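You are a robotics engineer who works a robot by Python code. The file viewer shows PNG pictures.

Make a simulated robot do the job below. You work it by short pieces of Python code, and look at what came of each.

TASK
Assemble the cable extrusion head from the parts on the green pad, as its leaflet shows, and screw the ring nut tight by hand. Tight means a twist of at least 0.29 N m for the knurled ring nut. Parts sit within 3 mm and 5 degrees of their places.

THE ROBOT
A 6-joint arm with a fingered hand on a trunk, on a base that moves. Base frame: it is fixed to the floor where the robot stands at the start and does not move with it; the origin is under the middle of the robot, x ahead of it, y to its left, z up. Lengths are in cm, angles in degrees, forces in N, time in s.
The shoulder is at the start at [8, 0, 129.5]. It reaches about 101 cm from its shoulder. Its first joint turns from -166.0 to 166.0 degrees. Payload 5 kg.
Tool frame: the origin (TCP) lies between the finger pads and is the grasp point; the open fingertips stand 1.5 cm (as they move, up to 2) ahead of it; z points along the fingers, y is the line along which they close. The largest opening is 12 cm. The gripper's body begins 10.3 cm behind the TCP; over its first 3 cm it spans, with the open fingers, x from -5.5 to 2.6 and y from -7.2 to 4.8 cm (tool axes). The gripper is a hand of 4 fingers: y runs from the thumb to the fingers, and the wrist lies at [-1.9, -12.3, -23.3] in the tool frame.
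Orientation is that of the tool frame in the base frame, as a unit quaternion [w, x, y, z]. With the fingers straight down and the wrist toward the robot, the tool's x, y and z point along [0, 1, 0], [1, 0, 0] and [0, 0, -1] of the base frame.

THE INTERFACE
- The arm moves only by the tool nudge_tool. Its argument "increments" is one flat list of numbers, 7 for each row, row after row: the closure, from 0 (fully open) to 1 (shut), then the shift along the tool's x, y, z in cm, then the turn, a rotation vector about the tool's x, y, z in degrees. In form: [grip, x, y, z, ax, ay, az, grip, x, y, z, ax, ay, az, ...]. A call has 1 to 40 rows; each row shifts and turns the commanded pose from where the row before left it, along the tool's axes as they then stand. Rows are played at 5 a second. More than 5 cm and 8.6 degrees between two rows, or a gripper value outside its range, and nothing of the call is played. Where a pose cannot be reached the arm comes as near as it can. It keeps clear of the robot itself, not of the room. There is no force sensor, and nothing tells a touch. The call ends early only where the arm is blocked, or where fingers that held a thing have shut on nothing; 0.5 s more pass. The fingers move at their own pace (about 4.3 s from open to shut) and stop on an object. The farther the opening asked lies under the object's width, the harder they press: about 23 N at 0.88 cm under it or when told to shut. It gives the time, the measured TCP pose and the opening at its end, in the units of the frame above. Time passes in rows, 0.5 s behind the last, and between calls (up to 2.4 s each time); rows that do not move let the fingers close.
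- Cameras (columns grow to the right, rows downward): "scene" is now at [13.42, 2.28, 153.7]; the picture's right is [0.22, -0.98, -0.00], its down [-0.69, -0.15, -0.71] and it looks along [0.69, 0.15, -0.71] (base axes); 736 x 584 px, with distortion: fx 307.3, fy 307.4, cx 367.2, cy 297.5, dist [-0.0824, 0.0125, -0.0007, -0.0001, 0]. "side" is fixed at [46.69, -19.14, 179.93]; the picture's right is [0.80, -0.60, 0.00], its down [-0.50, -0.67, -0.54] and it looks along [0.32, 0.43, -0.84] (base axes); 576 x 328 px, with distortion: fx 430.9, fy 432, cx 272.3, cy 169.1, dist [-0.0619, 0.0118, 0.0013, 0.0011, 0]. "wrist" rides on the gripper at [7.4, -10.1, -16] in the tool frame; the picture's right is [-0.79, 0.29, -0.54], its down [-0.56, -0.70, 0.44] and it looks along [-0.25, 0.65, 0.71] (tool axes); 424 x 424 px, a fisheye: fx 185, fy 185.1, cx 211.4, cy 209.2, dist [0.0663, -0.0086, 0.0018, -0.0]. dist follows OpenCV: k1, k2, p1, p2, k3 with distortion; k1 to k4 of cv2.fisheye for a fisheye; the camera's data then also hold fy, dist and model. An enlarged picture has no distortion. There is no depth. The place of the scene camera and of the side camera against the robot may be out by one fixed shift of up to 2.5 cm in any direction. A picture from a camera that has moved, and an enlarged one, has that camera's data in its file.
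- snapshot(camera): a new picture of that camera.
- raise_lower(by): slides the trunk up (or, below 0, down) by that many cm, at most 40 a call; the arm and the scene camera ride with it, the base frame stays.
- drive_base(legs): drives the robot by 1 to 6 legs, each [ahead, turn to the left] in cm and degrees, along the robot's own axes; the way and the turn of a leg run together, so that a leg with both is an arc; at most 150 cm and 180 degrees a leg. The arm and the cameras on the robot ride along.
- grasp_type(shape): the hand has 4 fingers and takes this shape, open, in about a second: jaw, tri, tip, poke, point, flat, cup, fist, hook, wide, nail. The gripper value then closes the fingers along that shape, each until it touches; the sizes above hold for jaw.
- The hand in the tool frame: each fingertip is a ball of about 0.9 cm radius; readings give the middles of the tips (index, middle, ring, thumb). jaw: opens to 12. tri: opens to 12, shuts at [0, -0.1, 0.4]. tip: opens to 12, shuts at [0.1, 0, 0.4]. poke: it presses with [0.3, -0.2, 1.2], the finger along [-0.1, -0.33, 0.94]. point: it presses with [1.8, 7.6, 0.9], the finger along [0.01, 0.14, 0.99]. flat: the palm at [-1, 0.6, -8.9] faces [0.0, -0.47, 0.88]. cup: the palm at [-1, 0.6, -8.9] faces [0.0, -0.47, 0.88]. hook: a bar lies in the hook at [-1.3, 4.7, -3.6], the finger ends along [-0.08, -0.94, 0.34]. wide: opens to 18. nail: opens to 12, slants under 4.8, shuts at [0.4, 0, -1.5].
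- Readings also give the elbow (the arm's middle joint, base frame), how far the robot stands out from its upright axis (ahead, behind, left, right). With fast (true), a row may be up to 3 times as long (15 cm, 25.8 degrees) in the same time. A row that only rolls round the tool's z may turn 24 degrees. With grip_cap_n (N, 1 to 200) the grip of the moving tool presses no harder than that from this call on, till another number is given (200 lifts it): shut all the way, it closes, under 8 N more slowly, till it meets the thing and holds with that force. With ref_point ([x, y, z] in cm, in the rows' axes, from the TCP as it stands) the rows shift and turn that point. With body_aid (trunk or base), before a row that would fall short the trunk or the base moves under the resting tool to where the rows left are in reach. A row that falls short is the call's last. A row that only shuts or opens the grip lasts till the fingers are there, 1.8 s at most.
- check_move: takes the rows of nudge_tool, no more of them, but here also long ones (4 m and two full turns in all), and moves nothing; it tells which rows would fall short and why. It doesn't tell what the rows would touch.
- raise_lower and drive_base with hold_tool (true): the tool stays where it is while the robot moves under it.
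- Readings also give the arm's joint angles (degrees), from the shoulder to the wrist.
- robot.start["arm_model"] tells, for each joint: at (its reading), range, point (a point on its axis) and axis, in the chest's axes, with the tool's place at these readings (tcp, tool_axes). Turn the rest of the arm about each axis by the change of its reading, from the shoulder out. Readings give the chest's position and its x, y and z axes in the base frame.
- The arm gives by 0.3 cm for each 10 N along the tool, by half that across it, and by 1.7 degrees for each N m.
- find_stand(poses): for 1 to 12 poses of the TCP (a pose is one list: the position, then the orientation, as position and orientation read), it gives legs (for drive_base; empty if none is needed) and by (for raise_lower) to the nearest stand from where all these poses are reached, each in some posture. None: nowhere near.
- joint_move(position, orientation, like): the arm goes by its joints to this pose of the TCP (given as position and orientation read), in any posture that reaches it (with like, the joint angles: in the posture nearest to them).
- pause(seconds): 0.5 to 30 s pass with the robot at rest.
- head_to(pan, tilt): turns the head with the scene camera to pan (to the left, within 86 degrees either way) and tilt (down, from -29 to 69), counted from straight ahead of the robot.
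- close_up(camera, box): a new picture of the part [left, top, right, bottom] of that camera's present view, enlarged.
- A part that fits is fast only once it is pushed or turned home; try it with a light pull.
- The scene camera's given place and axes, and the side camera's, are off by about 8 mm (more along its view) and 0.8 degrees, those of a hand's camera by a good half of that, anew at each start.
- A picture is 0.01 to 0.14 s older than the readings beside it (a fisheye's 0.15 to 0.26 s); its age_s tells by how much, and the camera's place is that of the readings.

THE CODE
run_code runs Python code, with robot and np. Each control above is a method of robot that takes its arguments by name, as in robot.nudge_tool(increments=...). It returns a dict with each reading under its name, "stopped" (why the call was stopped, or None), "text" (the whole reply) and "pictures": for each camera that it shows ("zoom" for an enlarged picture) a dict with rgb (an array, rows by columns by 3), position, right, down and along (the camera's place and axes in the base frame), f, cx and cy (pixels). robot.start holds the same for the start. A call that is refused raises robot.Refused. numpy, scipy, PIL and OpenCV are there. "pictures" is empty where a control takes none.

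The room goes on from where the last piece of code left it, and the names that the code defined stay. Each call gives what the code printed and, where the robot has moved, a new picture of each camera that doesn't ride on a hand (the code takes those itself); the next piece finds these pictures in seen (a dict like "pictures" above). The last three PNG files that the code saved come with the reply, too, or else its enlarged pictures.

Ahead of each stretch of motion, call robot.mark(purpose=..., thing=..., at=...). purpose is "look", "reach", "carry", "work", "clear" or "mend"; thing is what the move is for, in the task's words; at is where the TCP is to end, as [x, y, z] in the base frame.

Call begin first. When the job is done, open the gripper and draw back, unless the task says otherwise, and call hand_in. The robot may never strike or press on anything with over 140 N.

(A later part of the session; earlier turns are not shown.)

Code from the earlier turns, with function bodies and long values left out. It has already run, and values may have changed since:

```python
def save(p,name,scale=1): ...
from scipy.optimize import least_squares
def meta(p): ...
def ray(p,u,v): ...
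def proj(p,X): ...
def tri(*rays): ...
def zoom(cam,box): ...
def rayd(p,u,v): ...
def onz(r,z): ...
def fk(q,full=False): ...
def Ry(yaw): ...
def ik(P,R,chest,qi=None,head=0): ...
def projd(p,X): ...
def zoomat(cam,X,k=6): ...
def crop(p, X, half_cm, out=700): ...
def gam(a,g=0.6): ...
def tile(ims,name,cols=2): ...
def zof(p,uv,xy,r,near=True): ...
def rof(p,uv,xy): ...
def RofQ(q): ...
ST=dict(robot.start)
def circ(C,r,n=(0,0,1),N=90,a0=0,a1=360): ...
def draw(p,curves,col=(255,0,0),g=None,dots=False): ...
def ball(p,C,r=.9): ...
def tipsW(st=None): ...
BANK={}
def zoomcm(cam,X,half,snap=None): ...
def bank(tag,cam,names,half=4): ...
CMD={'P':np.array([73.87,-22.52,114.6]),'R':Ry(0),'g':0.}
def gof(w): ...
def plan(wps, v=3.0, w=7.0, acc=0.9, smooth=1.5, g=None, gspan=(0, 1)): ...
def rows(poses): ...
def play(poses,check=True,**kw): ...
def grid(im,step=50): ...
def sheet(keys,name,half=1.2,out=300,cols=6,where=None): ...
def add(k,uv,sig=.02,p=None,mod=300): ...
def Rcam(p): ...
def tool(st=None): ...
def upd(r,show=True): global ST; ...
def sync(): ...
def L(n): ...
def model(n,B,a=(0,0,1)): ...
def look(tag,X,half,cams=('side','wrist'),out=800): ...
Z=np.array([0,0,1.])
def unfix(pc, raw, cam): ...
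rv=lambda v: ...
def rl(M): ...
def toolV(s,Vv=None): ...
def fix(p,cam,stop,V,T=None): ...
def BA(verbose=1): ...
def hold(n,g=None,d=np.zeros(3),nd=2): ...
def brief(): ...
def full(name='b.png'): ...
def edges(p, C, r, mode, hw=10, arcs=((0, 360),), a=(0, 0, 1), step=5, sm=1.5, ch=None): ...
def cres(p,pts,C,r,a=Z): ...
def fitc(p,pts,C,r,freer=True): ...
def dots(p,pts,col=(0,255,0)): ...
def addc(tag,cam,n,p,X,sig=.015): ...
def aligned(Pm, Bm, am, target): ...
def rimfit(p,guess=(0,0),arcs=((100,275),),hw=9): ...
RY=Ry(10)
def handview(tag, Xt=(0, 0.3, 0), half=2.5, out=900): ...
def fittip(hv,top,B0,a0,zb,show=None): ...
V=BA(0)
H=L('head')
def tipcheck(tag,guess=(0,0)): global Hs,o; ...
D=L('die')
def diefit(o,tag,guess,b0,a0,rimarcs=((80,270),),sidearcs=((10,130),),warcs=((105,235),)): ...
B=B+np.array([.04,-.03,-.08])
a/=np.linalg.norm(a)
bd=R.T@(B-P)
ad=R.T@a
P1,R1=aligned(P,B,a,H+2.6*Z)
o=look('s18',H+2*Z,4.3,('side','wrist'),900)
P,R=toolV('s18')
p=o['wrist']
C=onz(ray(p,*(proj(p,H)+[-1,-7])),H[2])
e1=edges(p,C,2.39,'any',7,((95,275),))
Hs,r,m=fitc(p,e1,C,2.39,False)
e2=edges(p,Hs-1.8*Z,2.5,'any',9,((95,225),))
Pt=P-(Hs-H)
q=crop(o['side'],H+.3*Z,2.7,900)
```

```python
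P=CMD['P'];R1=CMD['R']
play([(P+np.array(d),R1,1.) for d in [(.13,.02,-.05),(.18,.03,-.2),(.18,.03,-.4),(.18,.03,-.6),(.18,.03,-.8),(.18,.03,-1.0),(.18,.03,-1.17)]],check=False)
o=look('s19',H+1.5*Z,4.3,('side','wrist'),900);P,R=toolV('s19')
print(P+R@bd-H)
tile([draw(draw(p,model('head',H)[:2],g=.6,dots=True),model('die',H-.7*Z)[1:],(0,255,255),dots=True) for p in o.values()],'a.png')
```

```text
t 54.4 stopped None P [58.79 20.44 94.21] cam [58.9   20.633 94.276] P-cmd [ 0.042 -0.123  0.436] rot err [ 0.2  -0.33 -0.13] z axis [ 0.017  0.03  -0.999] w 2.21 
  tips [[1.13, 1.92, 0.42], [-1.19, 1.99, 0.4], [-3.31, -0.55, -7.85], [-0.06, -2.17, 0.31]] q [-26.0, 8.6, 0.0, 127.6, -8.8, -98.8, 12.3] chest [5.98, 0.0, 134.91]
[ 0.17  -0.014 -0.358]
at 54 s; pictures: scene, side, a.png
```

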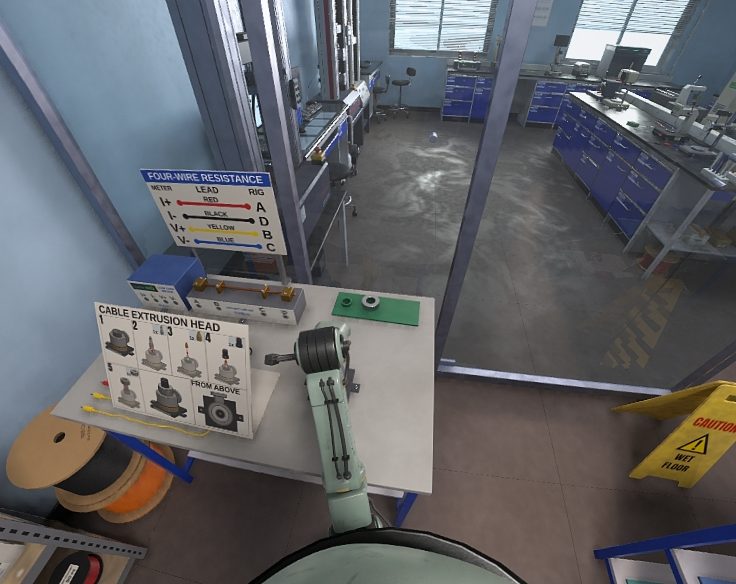

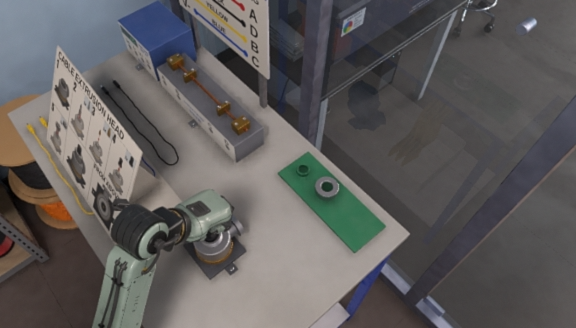

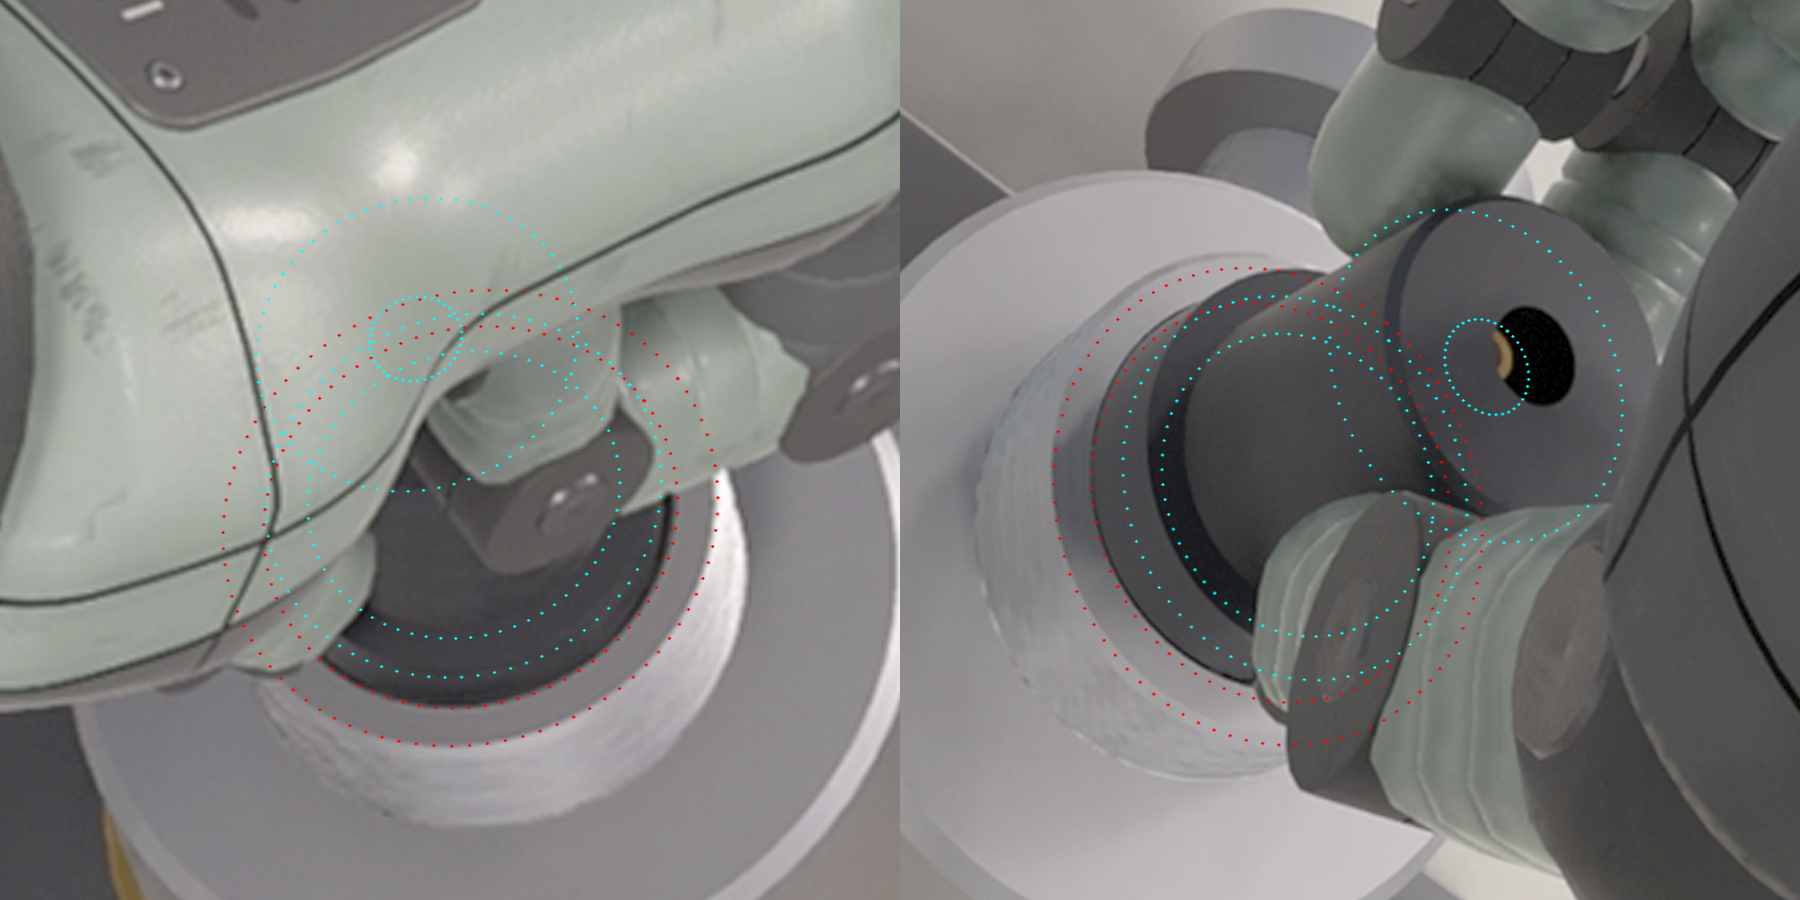

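```python
def stretch(p,lo=5,k=3.2):
    q=dict(p);q['rgb']=np.clip((p['rgb'].astype(float)-lo)*k,0,255).astype(np.uint8);return q
# the die's true profile, from the picture where it stood on the pad
p=crop(fix(BANK['s15','wrist','look'],'wrist','s15',V),D-2*Z,4,900);X=onz(ray(p,580,388),D[2]);Bs=X-4.7*Z
for h,r,mode,arcs in [(1.2,1.9,'down',((150,275),)),(1.2,1.5,'up',((140,230),)),(4.6,1.5,'down',((130,230),))]:
    e=edges(p,Bs+h*Z,r,mode,9,arcs,ch=(1,-1,0))
    s=least_squares(lambda x:cres(p,e,Bs+x[0]*Z,x[1]),[h,r],loss='cauchy',f_scale=.02);print(h,r,s.x,np.median(abs(s.fun)))
def relook(tag,guess):
    o=look(tag,H+1.7*Z,3.6,('side','wrist'),900);p=o['wrist'];P,R=toolV(tag)
    C=onz(ray(p,*(proj(p,H)+guess)),H[2])
    for hw in (9,5):
        e1=edges(p,C,2.39,'any',hw,((95,275),));C,r,m=fitc(p,e1,C,2.39,False)
    print('rim',C-H,m);o['wrist']=dict(p,position=p['position']-(C-H));return o,P-(C-H),R
o,P,R=relook('s19',(1,-13));print(P,P-CMD['P'])
tile([grid(draw(stretch(p),model('head',H)[:2],dots=True)['rgb']) for p in o.values()],'a.png')
```

```text
1.2 1.9 [1.209 1.916] 0.0035264418169667078
1.2 1.5 [1.218 1.511] 0.008501849594396926
4.6 1.5 [4.632 1.524] 0.004024883394508905
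rim [0.068 0.077 0.   ] 0.006073716279770602
[58.777 20.459 94.243] [ 0.028 -0.104  0.469]
at 54 s; pictures: a.png
```

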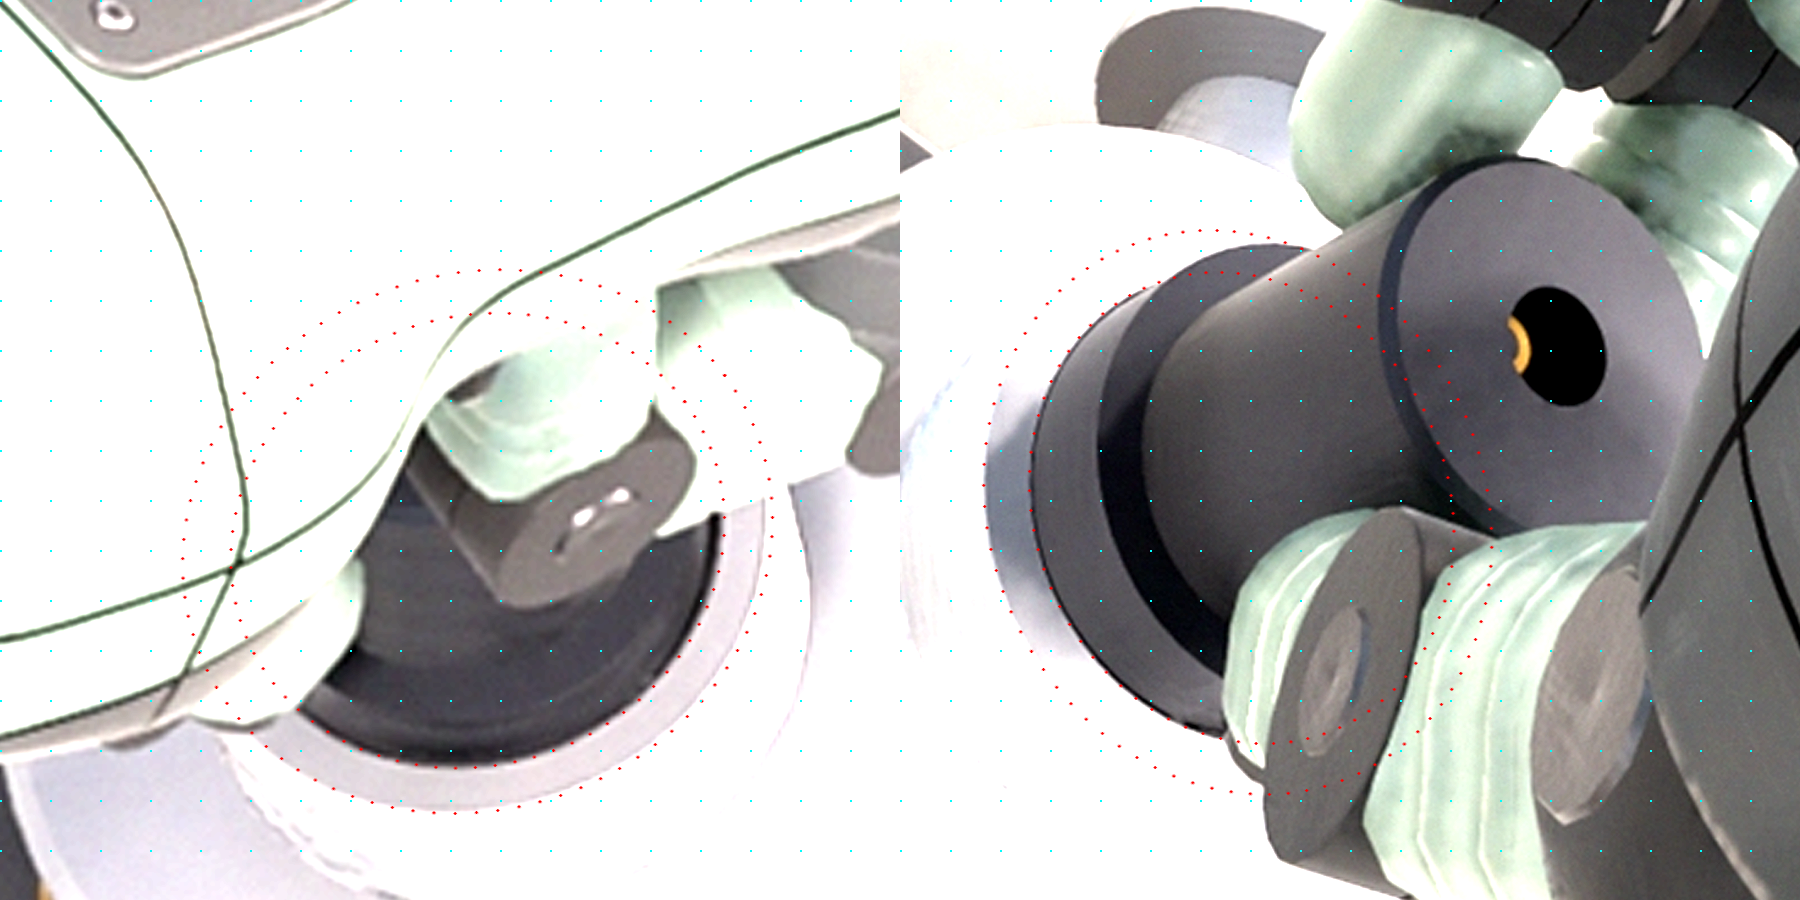

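```python
pw=o['wrist'];pd=o['side']
def fit5(E,x0,prior=None):
    def f(x):
        b=x[:3];a=np.r_[x[3:],1];a/=np.linalg.norm(a);return np.concatenate([cres(p,np.array(e,float),b+h*a,r,a) for p,h,r,e in E]+([prior(b,a)] if prior else []))
    s=least_squares(f,x0,loss='soft_l1',f_scale=.02);b=s.x[:3];a=np.r_[s.x[3:],1];a/=np.linalg.norm(a);return b,a,np.median(abs(s.fun))
off=np.array([900,0])
E=[(pw,1.2,1.915,np.array([(1270,243),(1200,257),(1140,305),(1108,370),(1098,450),(1110,530),(1145,602),(1200,663)])-off),
   (pw,4.7,.435,np.array([(1548,286),(1607,360),(1567,407),(1510,318),(1592,310),(1525,383)])-off),
   (pw,1.2,1.51,np.array([(1160,358),(1143,440),(1158,520),(1200,585)])-off),
   (pd,1.2,1.915,[(340,692),(400,716),(470,724),(540,712),(610,672),(665,615)]),(pd,1.2,1.51,[(370,655),(430,668),(500,665)])]
B,a,m=fit5(E,np.r_[H-.3*Z,0,0]);print(B-H,np.degrees(a[:2]),m,'in tool',R.T@(B-P),R.T@(B+4.7*a-P),'was',bd,bd+4.7*ad)
B2,a2,m=fit5(E[:3],np.r_[H-.3*Z,0,0],lambda b,a:(b-H)[:2]*1);print(B2-H,np.degrees(a2[:2]),m)
tile([draw(draw(stretch(p,5,2.2),model('head',H)[:2],dots=True),model('die',B,a),(0,255,255),dots=True) for p in o.values()],'a.png')
```

```text
[ 0.025  0.048 -0.319] [ 0.782 -4.326] 0.01649096806821182 in tool [0.104 0.094 3.879] [-0.129  0.198 -0.814] was [-0.047  0.145  3.915] [ 0.07   0.221 -0.783]
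[-0.     0.048 -0.191] [-0.074 -3.668] 0.011409488020689779
at 54 s; pictures: a.png
```

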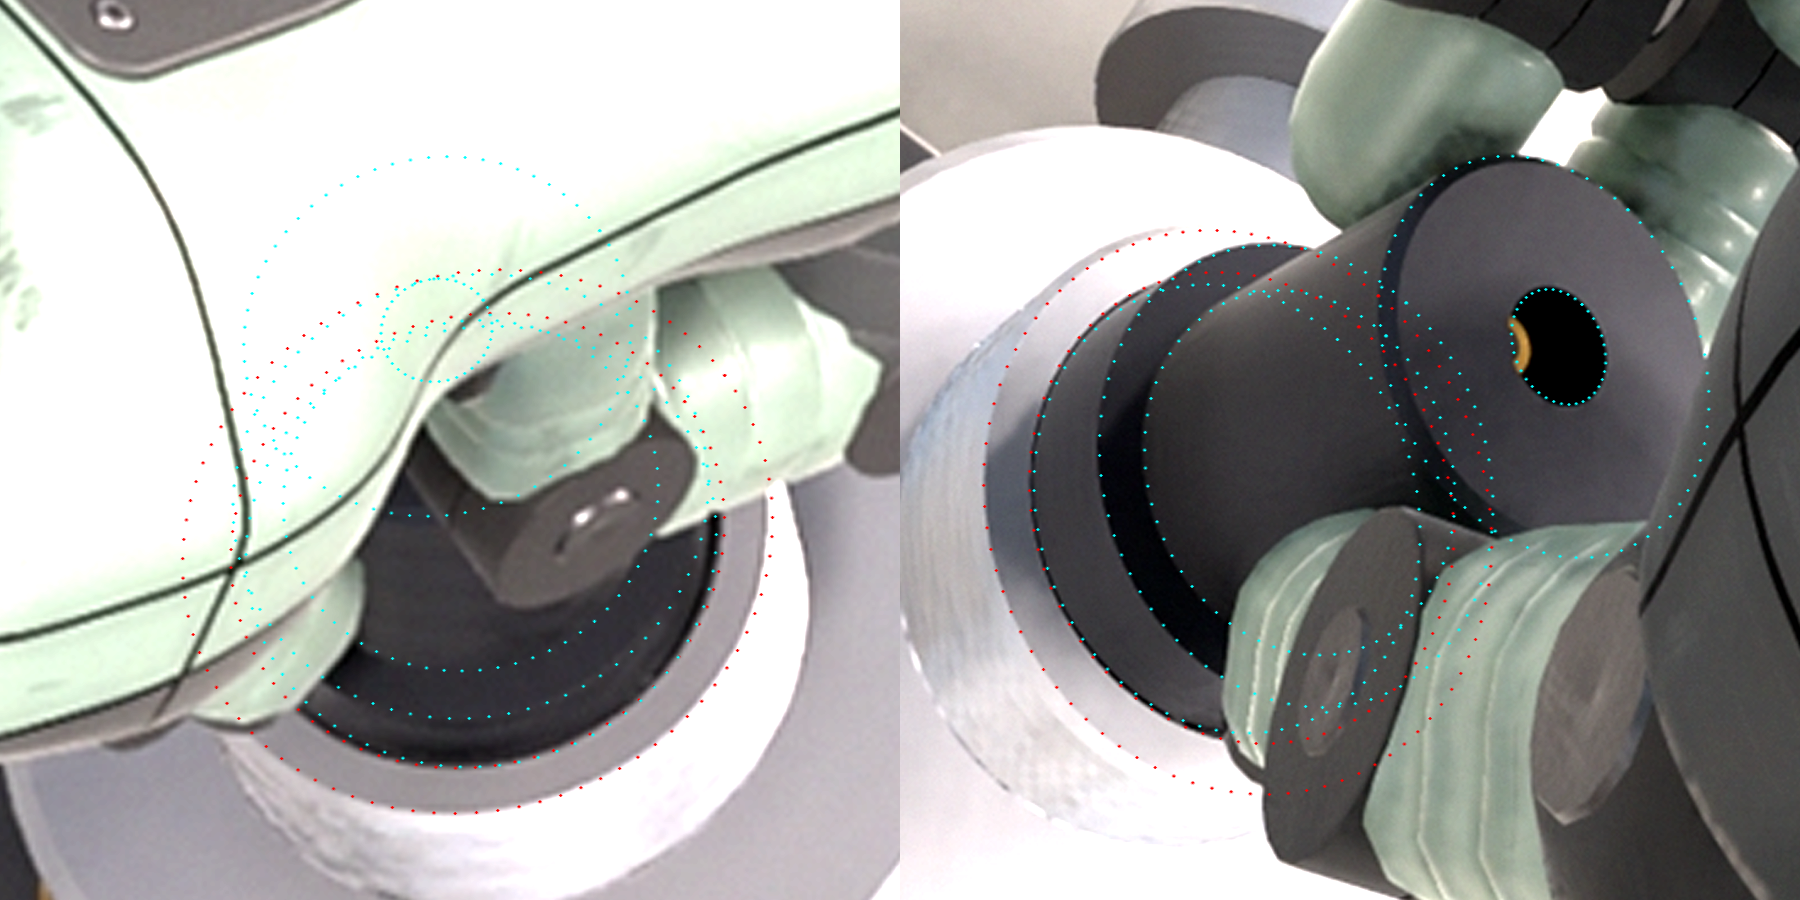

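```python
robot.mark(purpose='mend',thing='black die into the head seat',at=[58.7,20.7,93.9])
a_=np.array([.005,-.052,1]);a_/=np.linalg.norm(a_);Bq=np.array([H[0]+.015,H[1]+.048,H[2]-.28])
P1,R1=aligned(P,Bq,a_,np.r_[H[:2],Bq[2]]);P1=P1+.56*Z
play(plan([(CMD['P']+.45*Z,CMD['R']),(P1,R1)],v=.3,w=1.5,acc=.25,smooth=0),check=False)
o,P,R=relook('s20',(0,-6));print(P,P-CMD['P'])
def autodie(o,B,a):
    pw=o['wrist']
    for hw in (16,7):
        E=[(pw,4.7,.435,edges(pw,B+4.7*a,.435,'up',hw+8,((230,480),),a,step=15)),(pw,1.2,1.915,edges(pw,B+1.2*a,1.915,'up',hw,((125,270),),a))]
        B,a,m=fit5(E,np.r_[B,a[:2]/a[2]],lambda b,a:np.r_[(b-H)[:2]*.5,(R.T@(b-P))[2]-3.88])
    print('foot',B-H,'lean',np.degrees(a[:2]),m,'in tool',R.T@(B-P),R.T@(B+4.7*a-P))
    tile([dots(draw(draw(stretch(p,5,2.4),model('head',H)[:2],dots=True),model('die',B,a)[1:],(0,255,255),dots=True),np.vstack([e[3] for e in E]) if p is pw else []) for p in o.values()],'a.png')
    return B,a
b_=np.array([.05,.11,3.88]);t_=np.array([-.06,.2,-.81])
B,a=autodie(o,P+R@b_,R@(t_-b_)/4.7)
```

```text
t 55.8 stopped None P [58.8  20.67 94.38] cam [58.802 20.791 94.385] P-cmd [ 0.086 -0.045  0.04 ] rot err [ 0.31 -0.07 -0.15] z axis [ 0.017 -0.02  -1.   ] w 2.24 
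  tips [[1.13, 1.92, 0.42], [-1.19, 1.99, 0.4], [-3.31, -0.55, -7.85], [0.07, -2.13, 0.28]] q [-27.9, 9.7, 0.0, 127.1, -12.2, -100.4, 11.4] chest [6.13, -0.09, 134.84]
rim [0.067 0.015 0.   ] 0.005748388544479344
[58.734 20.715 94.382] [0.02  0.001 0.042]
foot [-0.004  0.03  -0.183] lean [ 0.616 -0.235] 0.0029921221979977153 in tool [0.023 0.093 3.877] [-0.109  0.203 -0.82 ]
at 56 s; pictures: scene, side, a.png
```

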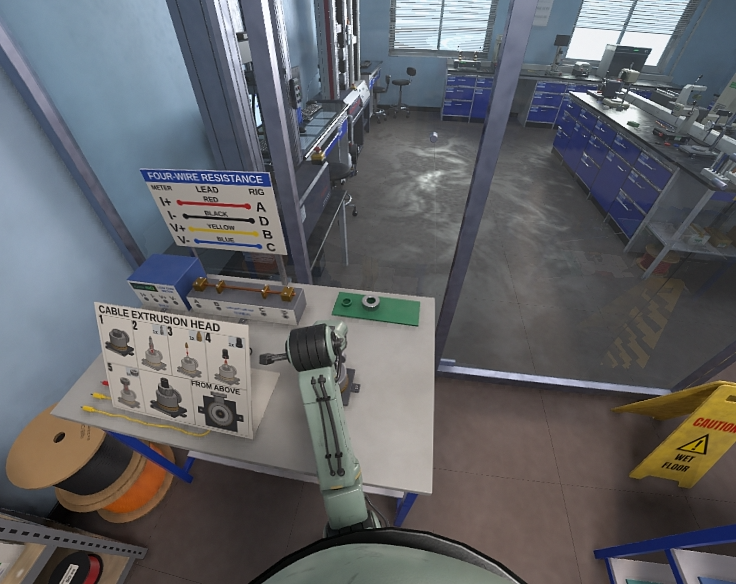

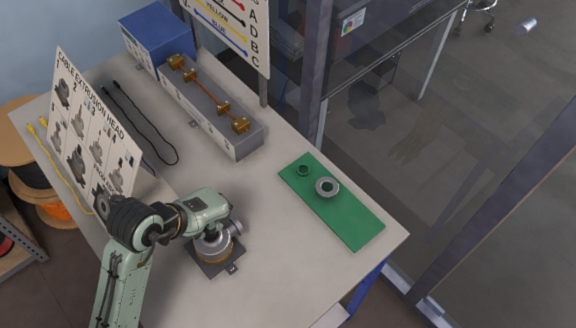

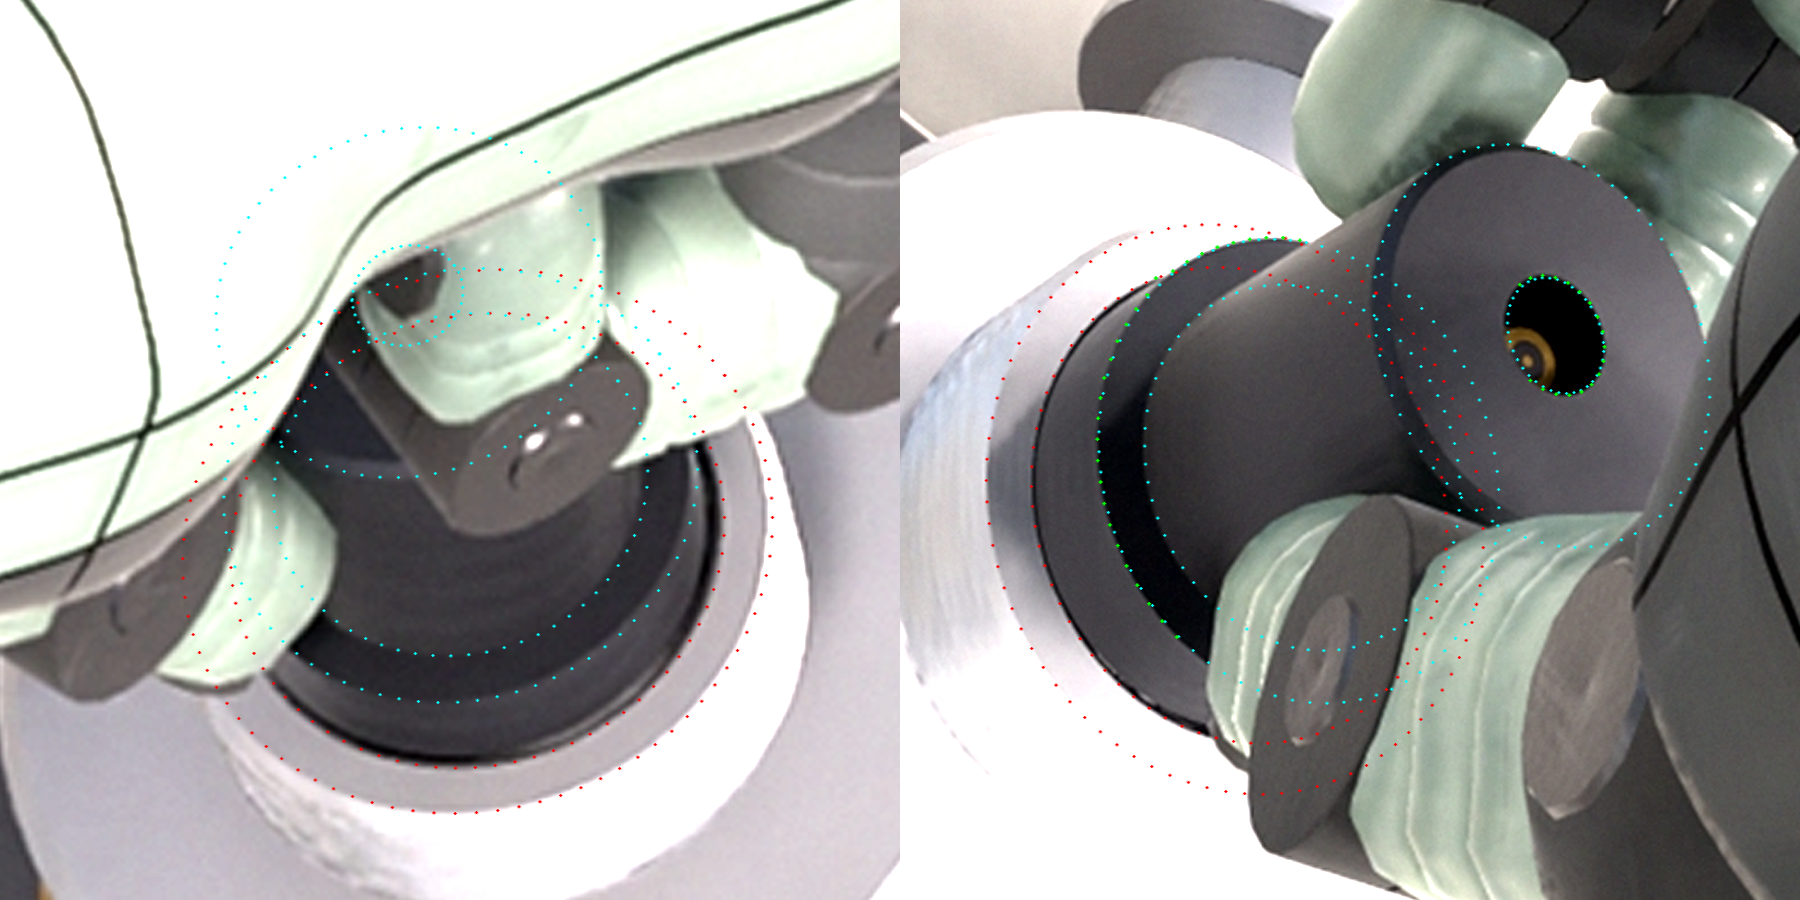

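```python
robot.mark(purpose='work',thing='black die into the head seat',at=[58.7,20.65,93.8])
P=CMD['P'];R1=CMD['R']
play([(P+np.array(d),R1,1.) for d in [(-.01,-.08,-.02),(-.02,-.1,-.15),(-.02,-.1,-.3),(-.02,-.1,-.45),(-.02,-.1,-.55)]],check=False)
o,P,R=relook('s21',(0,-6));print(P,P-CMD['P'])
b_=np.array([.02,.09,3.88]);t_=np.array([-.11,.2,-.82])
B,a=autodie(o,P+R@b_,R@(t_-b_)/4.7)
```

```text
t 56.9 stopped None P [58.74 20.57 93.95] cam [58.717 20.719 93.898] P-cmd [ 0.046 -0.045  0.16 ] rot err [ 0.27 -0.02 -0.07] z axis [ 0.016 -0.02  -1.   ] w 2.24 
  tips [[1.13, 1.92, 0.42], [-1.28, 1.92, 0.36], [-3.31, -0.55, -7.85], [0.06, -2.12, 0.27]] q [-27.9, 9.2, 0.0, 126.7, -12.1, -99.6, 11.5] chest [6.1, -0.08, 134.84]
rim [0.004 0.019 0.   ] 0.004629975436643452
[58.725 20.625 93.924] [0.031 0.011 0.134]
foot [-0.005 -0.018 -0.645] lean [ 0.289 -0.243] 0.005936259551219347 in tool [0.065 0.112 3.88 ] [-0.065  0.19  -0.817]
at 57 s; pictures: scene, side, a.png
```

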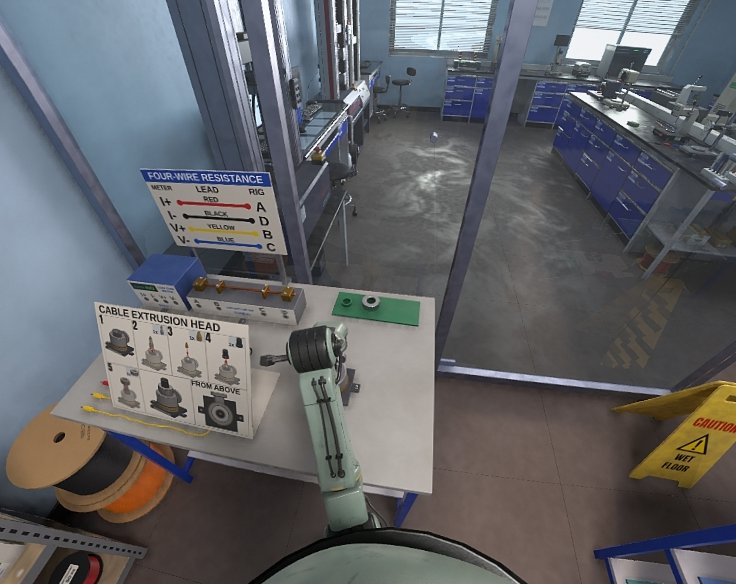

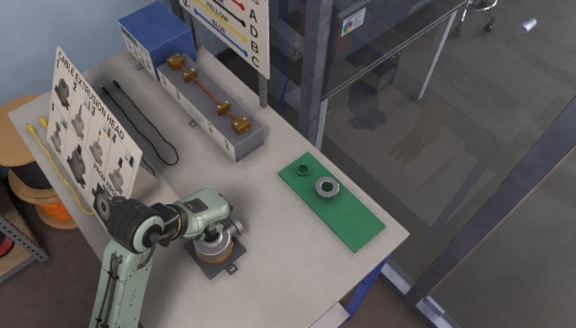

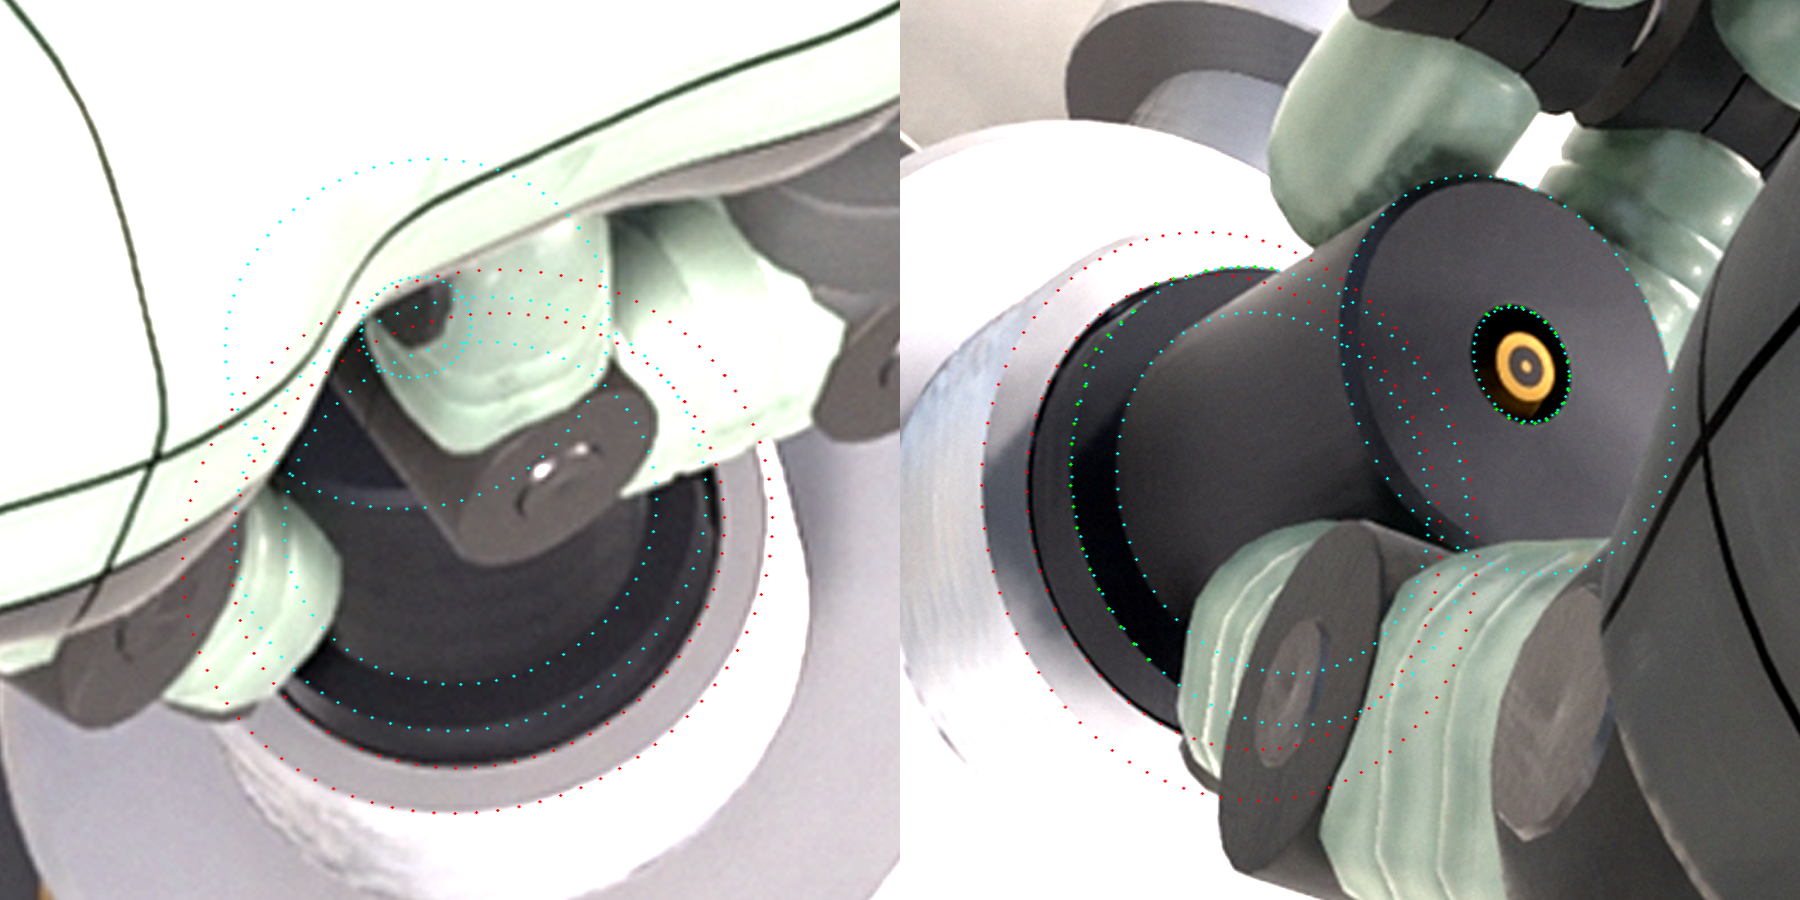

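```python
for cz in (135,140,145,150,155,160):
    for z in (91.2,93,98):
        out=[];q=np.array(ST['joint angles'])
        for yaw in (-15,30,60,80,100,120,140,160,180,200):
            q,e,el,wr=ik((58.9,20.6,z),Ry(yaw),np.array([6.1,0,cz]),q);out.append('%d:%s%.0f/%.0f/%.0f'%(yaw,'X' if e>.05 else '',q[3],q[5],q[6]))
        print(cz,z,' '.join(out))
p=BANK['s1','scene','full'];pp=BANK['s1','side','full']
print('leaflet corner',tri(rayd(fix(p,'scene','s1',V),250,324),rayd(fix(pp,'side','s1',V),141,152)))
print(L('nut'))
```

```text
135 91.2 -15:120/-102/36 30:123/-94/-8 60:117/-101/-36 80:109/-108/-52 100:X101/-115/-68 120:X91/-115/-86 140:X77/-115/-105 160:X2/-112/-142 180:X2/-115/-157 200:X2/-115/-172
135 93 -15:122/-105/35 30:125/-97/-7 60:118/-103/-34 80:111/-110/-50 100:X102/-115/-67 120:X93/-115/-84 140:X79/-115/-103 160:X2/-114/-141 180:X2/-115/-157 200:X2/-115/-172
135 98 -15:126/-113/30 30:129/-106/-6 60:122/-111/-30 80:X114/-115/-46 100:X106/-115/-62 120:X97/-115/-79 140:X86/-115/-97 160:X2/-115/-139 180:X2/-115/-155 200:X2/-115/-172
140 91.2 -15:116/-95/40 30:118/-86/-9 60:112/-93/-39 80:105/-102/-57 100:96/-110/-73 120:X87/-115/-90 140:X71/-115/-110 160:X22/-115/-139 180:X2/-111/-158 200:X2/-112/-172
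140 93 -15:117/-98/39 30:120/-89/-8 60:114/-96/-38 80:107/-104/-55 100:98/-113/-71 120:X88/-115/-89 140:X73/-115/-108 160:X15/-115/-140 180:X2/-112/-158 200:X2/-114/-172
140 98 -15:122/-105/35 30:125/-97/-7 60:118/-103/-34 80:111/-110/-50 100:X102/-115/-67 120:X93/-115/-84 140:X79/-115/-103 160:X2/-114/-141 180:X2/-115/-157 200:X2/-115/-172
145 91.2 -15:110/-87/44 30:113/-77/-9 60:106/-86/-43 80:99/-95/-62 100:91/-104/-79 120:81/-113/-95 140:X68/-115/-114 160:X40/-115/-137 180:X23/-115/-157 200:X17/-115/-172
145 93 -15:112/-90/43 30:115/-80/-9 60:108/-89/-42 80:101/-98/-60 100:93/-107/-77 120:X84/-115/-93 140:X69/-115/-113 160:X34/-115/-137 180:X18/-115/-157 200:X13/-115/-172
145 98 -15:117/-98/39 30:120/-89/-8 60:114/-96/-38 80:107/-104/-55 100:98/-113/-71 120:X88/-115/-89 140:X73/-115/-108 160:X15/-115/-140 180:X2/-112/-158 200:X2/-114/-172
150 91.2 -15:103/-80/48 30:106/-69/-10 60:99/-79/-47 80:92/-88/-66 100:84/-98/-84 120:74/-107/-100 140:65/-114/-118 160:X50/-115/-137 180:X36/-115/-156 200:X30/-115/-172
150 93 -15:106/-83/46 30:108/-72/-10 60:102/-81/-45 80:95/-91/-64 100:86/-100/-82 120:77/-109/-99 140:X67/-115/-116 160:X47/-115/-137 180:X32/-115/-156 200:X26/-115/-172
150 98 -15:112/-90/43 30:115/-80/-9 60:108/-89/-42 80:101/-98/-60 100:93/-107/-77 120:X84/-115/-93 140:X69/-115/-113 160:X34/-115/-137 180:X18/-115/-157 200:X13/-115/-172
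155 91.2 -15:95/-73/52 30:98/-61/-11 60:91/-71/-51 80:84/-82/-71 100:75/-91/-89 120:65/-100/-106 140:54/-106/-123 160:44/-109/-140 180:35/-110/-158 200:X34/-112/-172
155 93 -15:98/-75/50 30:101/-64/-11 60:94/-74/-49 80:87/-84/-69 100:78/-94/-87 120:68/-102/-104 140:58/-109/-121 160:49/-113/-139 180:42/-115/-156 200:X37/-115/-172
155 98 -15:106/-83/46 30:108/-72/-10 60:102/-81/-45 80:95/-91/-64 100:86/-100/-82 120:77/-109/-99 140:X67/-115/-116 160:X47/-115/-137 180:X32/-115/-156 200:X26/-115/-172
160 91.2 -15:86/-65/56 30:89/-52/-13 60:82/-64/-55 80:75/-75/-76 100:65/-84/-94 120:53/-91/-111 140:38/-95/-129 160:X12/-90/-148 180:X12/-94/-162 200:X16/-97/-172
160 93 -15:90/-68/55 30:92/-55/-12 60:86/-67/-53 80:78/-77/-74 100:69/-87/-92 120:57/-95/-109 140:45/-99/-127 160:31/-100/-144 180:X12/-96/-161 200:X20/-101/-172
160 98 -15:98/-75/50 30:101/-64/-11 60:94/-74/-49 80:87/-84/-69 100:78/-94/-87 120:68/-102/-104 140:58/-109/-121 160:49/-113/-139 180:42/-115/-156 200:X37/-115/-172
leaflet corner (array([ 54.716,  35.345, 109.355]), [0.1, 0.1])
[90.283 16.371 85.15 ]
at 57 s; pictures: none, as the robot has not moved
```

```python
robot.mark(purpose='clear',thing='black die in the head seat',at=[58.7,20.6,94.2])
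P=CMD['P'];R1=CMD['R']
play([(P,R1,gof(2.5)),(P+.05*Z,R1,gof(3.1)),(P+.15*Z,R1,gof(3.7)),(P+.3*Z,R1,gof(4.3))],check=False)
N=L('nut');G=N-RY@[-.03,.1,0]-np.array([.03,0,0]);G[2]=85.0
robot.mark(purpose='reach',thing='knurled ring nut on the green pad',at=[round(G[0],1),round(G[1],1),84.4])
P=CMD['P']
play(plan([(P+4.0*Z,CMD['R']),(P+[8,-1,4.3],RY),(G+[-4,.5,6.5],RY),(G+3.5*Z,RY),(G,RY)],v=3.2,acc=.55,smooth=1.0,g=gof(7.6),gspan=(0,.6)))
o=look('s22',N-1*Z,5.5,('wrist',),900);P,R=toolV('s22');F=P+np.array(ST['fingertips'])@R.T
oh=look('s22h',H+1.8*Z,3.5,('scene','side'),700)
tile([draw(draw(p,[ball(p,f) for f in F[[0,1,3]]],g=.8,dots=True),model('nut',N-2.43*Z),(0,255,255),dots=True) for p in o.values()],'a.png',1)
tile([draw(draw(p,model('head',H)[:2],g=.6,dots=True),model('die',H-.65*Z)[1:],(0,255,255),dots=True) for p in oh.values()],'b.png')
```

```text
t 58.8 stopped None P [58.73 20.6  94.21] cam [58.739 20.705 94.105] P-cmd [ 0.036 -0.015  0.12 ] rot err [ 0.27 -0.05 -0.13] z axis [ 0.017 -0.02  -1.   ] w 4.2 
  tips [[1.07, 2.93, 0.52], [-1.2, 3.01, 0.41], [-3.38, -0.77, -6.58], [-0.07, -3.14, 0.36]] q [-27.9, 9.4, 0.0, 126.9, -12.1, -100.0, 11.5] chest [6.13, -0.08, 134.84]
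check: every row is in reach
fingertips at the last pose, as now bent (base frame): [[92.9, 17.9, 84.5], [93.3, 15.7, 84.6], [89.9, 12.9, 91.6], [87.0, 15.8, 84.7]]
t 63.0 stopped None P [90.1  16.25 85.12] cam [90.194 16.527 85.007] P-cmd [-0.049 -0.133  0.12 ] rot err [-0.11  0.06 -0.01] z axis [-0.001 -0.002 -1.   ] w 7.48 
  tips [[1.19, 4.64, 0.52], [-1.08, 4.66, 0.38], [-3.25, -0.82, -6.54], [-0.03, -4.69, 0.29]] q [-11.0, 44.6, 0.0, 51.6, -0.9, -59.2, 1.2] chest [6.13, -0.07, 134.84]
at 63 s; pictures: scene, side, a.png, b.png
```

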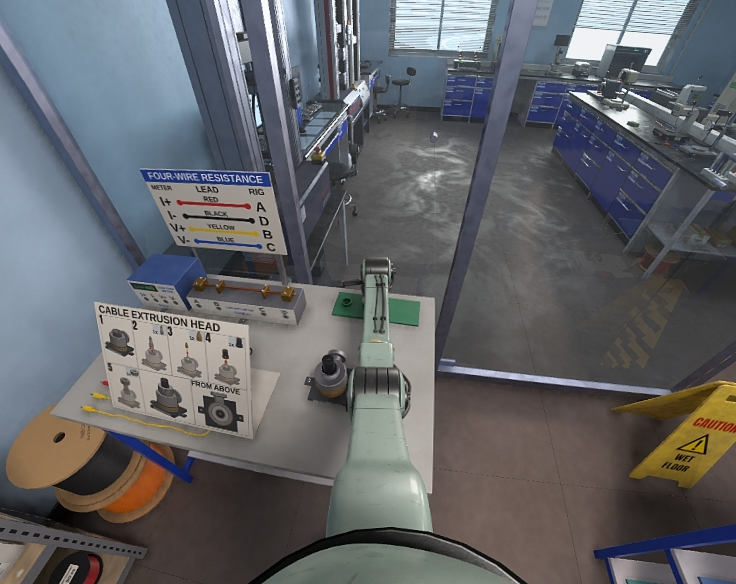

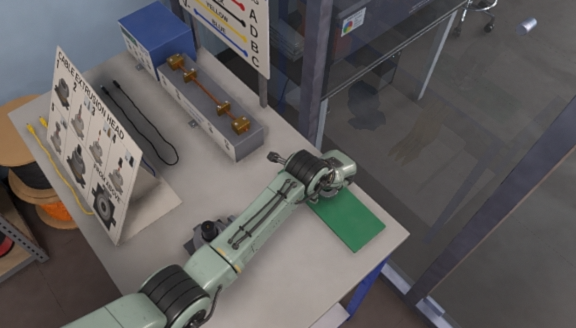

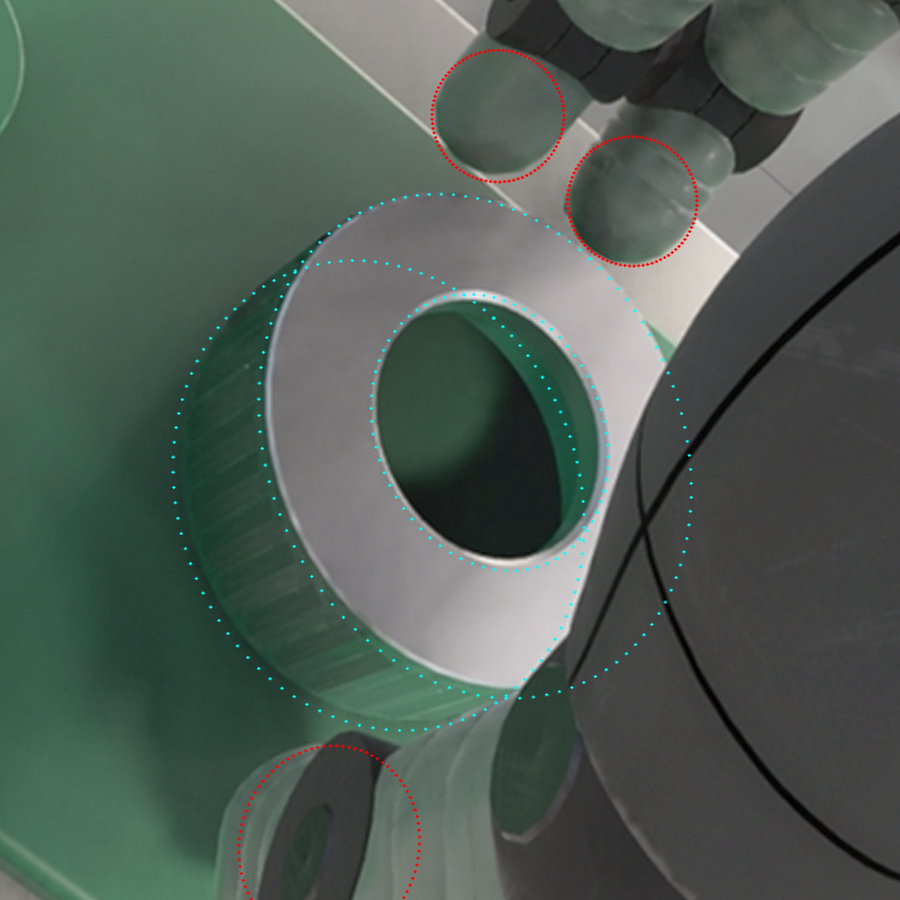

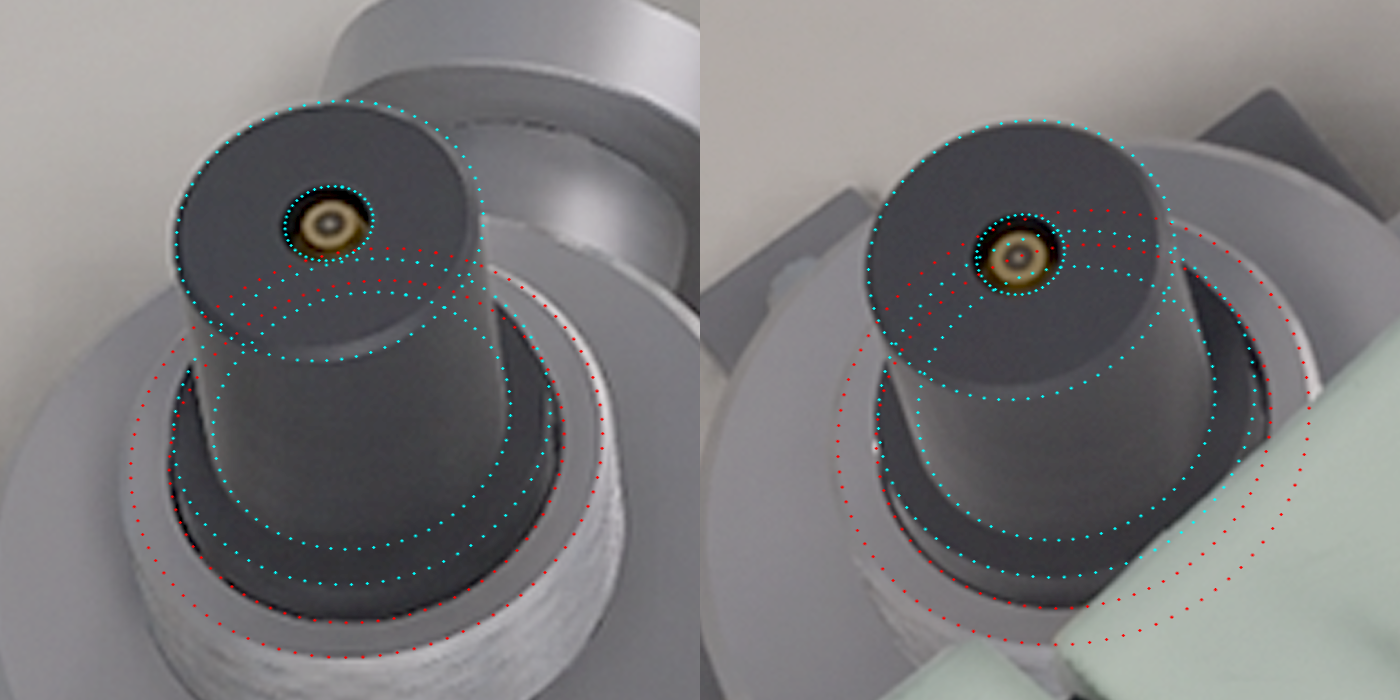

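```python
p=o['wrist'];C=onz(ray(p,*(proj(p,N)+[-2,-5])),N[2])
e=edges(p,C,2.95,'down',8,((100,265),),ch=(1,0,0));C2,r,m=fitc(p,e,C,2.95);print(C2-N,r,m)
e=edges(p,C,1.6,'up',10,((0,360),),ch=(1,0,0));C3,r,m=fitc(p,e,C,1.6);print(C3-N,r,m)
nt=R.T@(C-P);print('nut top in tool',nt)
P=CMD['P'];R1=CMD['R'];d=R1@[nt[0]+.02,nt[1]-.1,nt[2]+.72]
play([(P+d*t,R1,gof(w)) for t,w in [(.4,7.2),(.8,6.8),(1,6.4),(1,6.0),(1,5.6),(1,0),(1,0)]],check=False,grip_cap_n=15)
hv=handview('s23',(0,.1,0),4.6)
tile([draw(hv,model('nut',[-.02,.1,-.72+2.43],[0,0,-1]),(0,255,255),g=.8,dots=True)],'a.png',1)
```

```text
[0.023 0.03  0.   ] 2.946233055746518 0.0027024937827528905
[0.001 0.042 0.   ] 1.5519528481078646 0.002083305626535581
nut top in tool [ 0.004  0.173 -0.087]
t 65.1 stopped None P [90.1  16.26 84.43] cam [90.171 16.366 84.27 ] P-cmd [-0.117 -0.16   0.063] rot err [-0.17 -0.07 -0.13] z axis [ 0.001 -0.003 -1.   ] w 5.19 
  tips [[1.14, 3.49, 0.46], [-1.11, 3.64, 0.57], [-3.34, -0.72, -7.26], [0.01, -3.54, 0.28]] q [-10.9, 44.5, 0.0, 50.4, -0.9, -58.0, 1.1] chest [6.14, -0.07, 134.84]
at 65 s; pictures: scene, side, a.png
```

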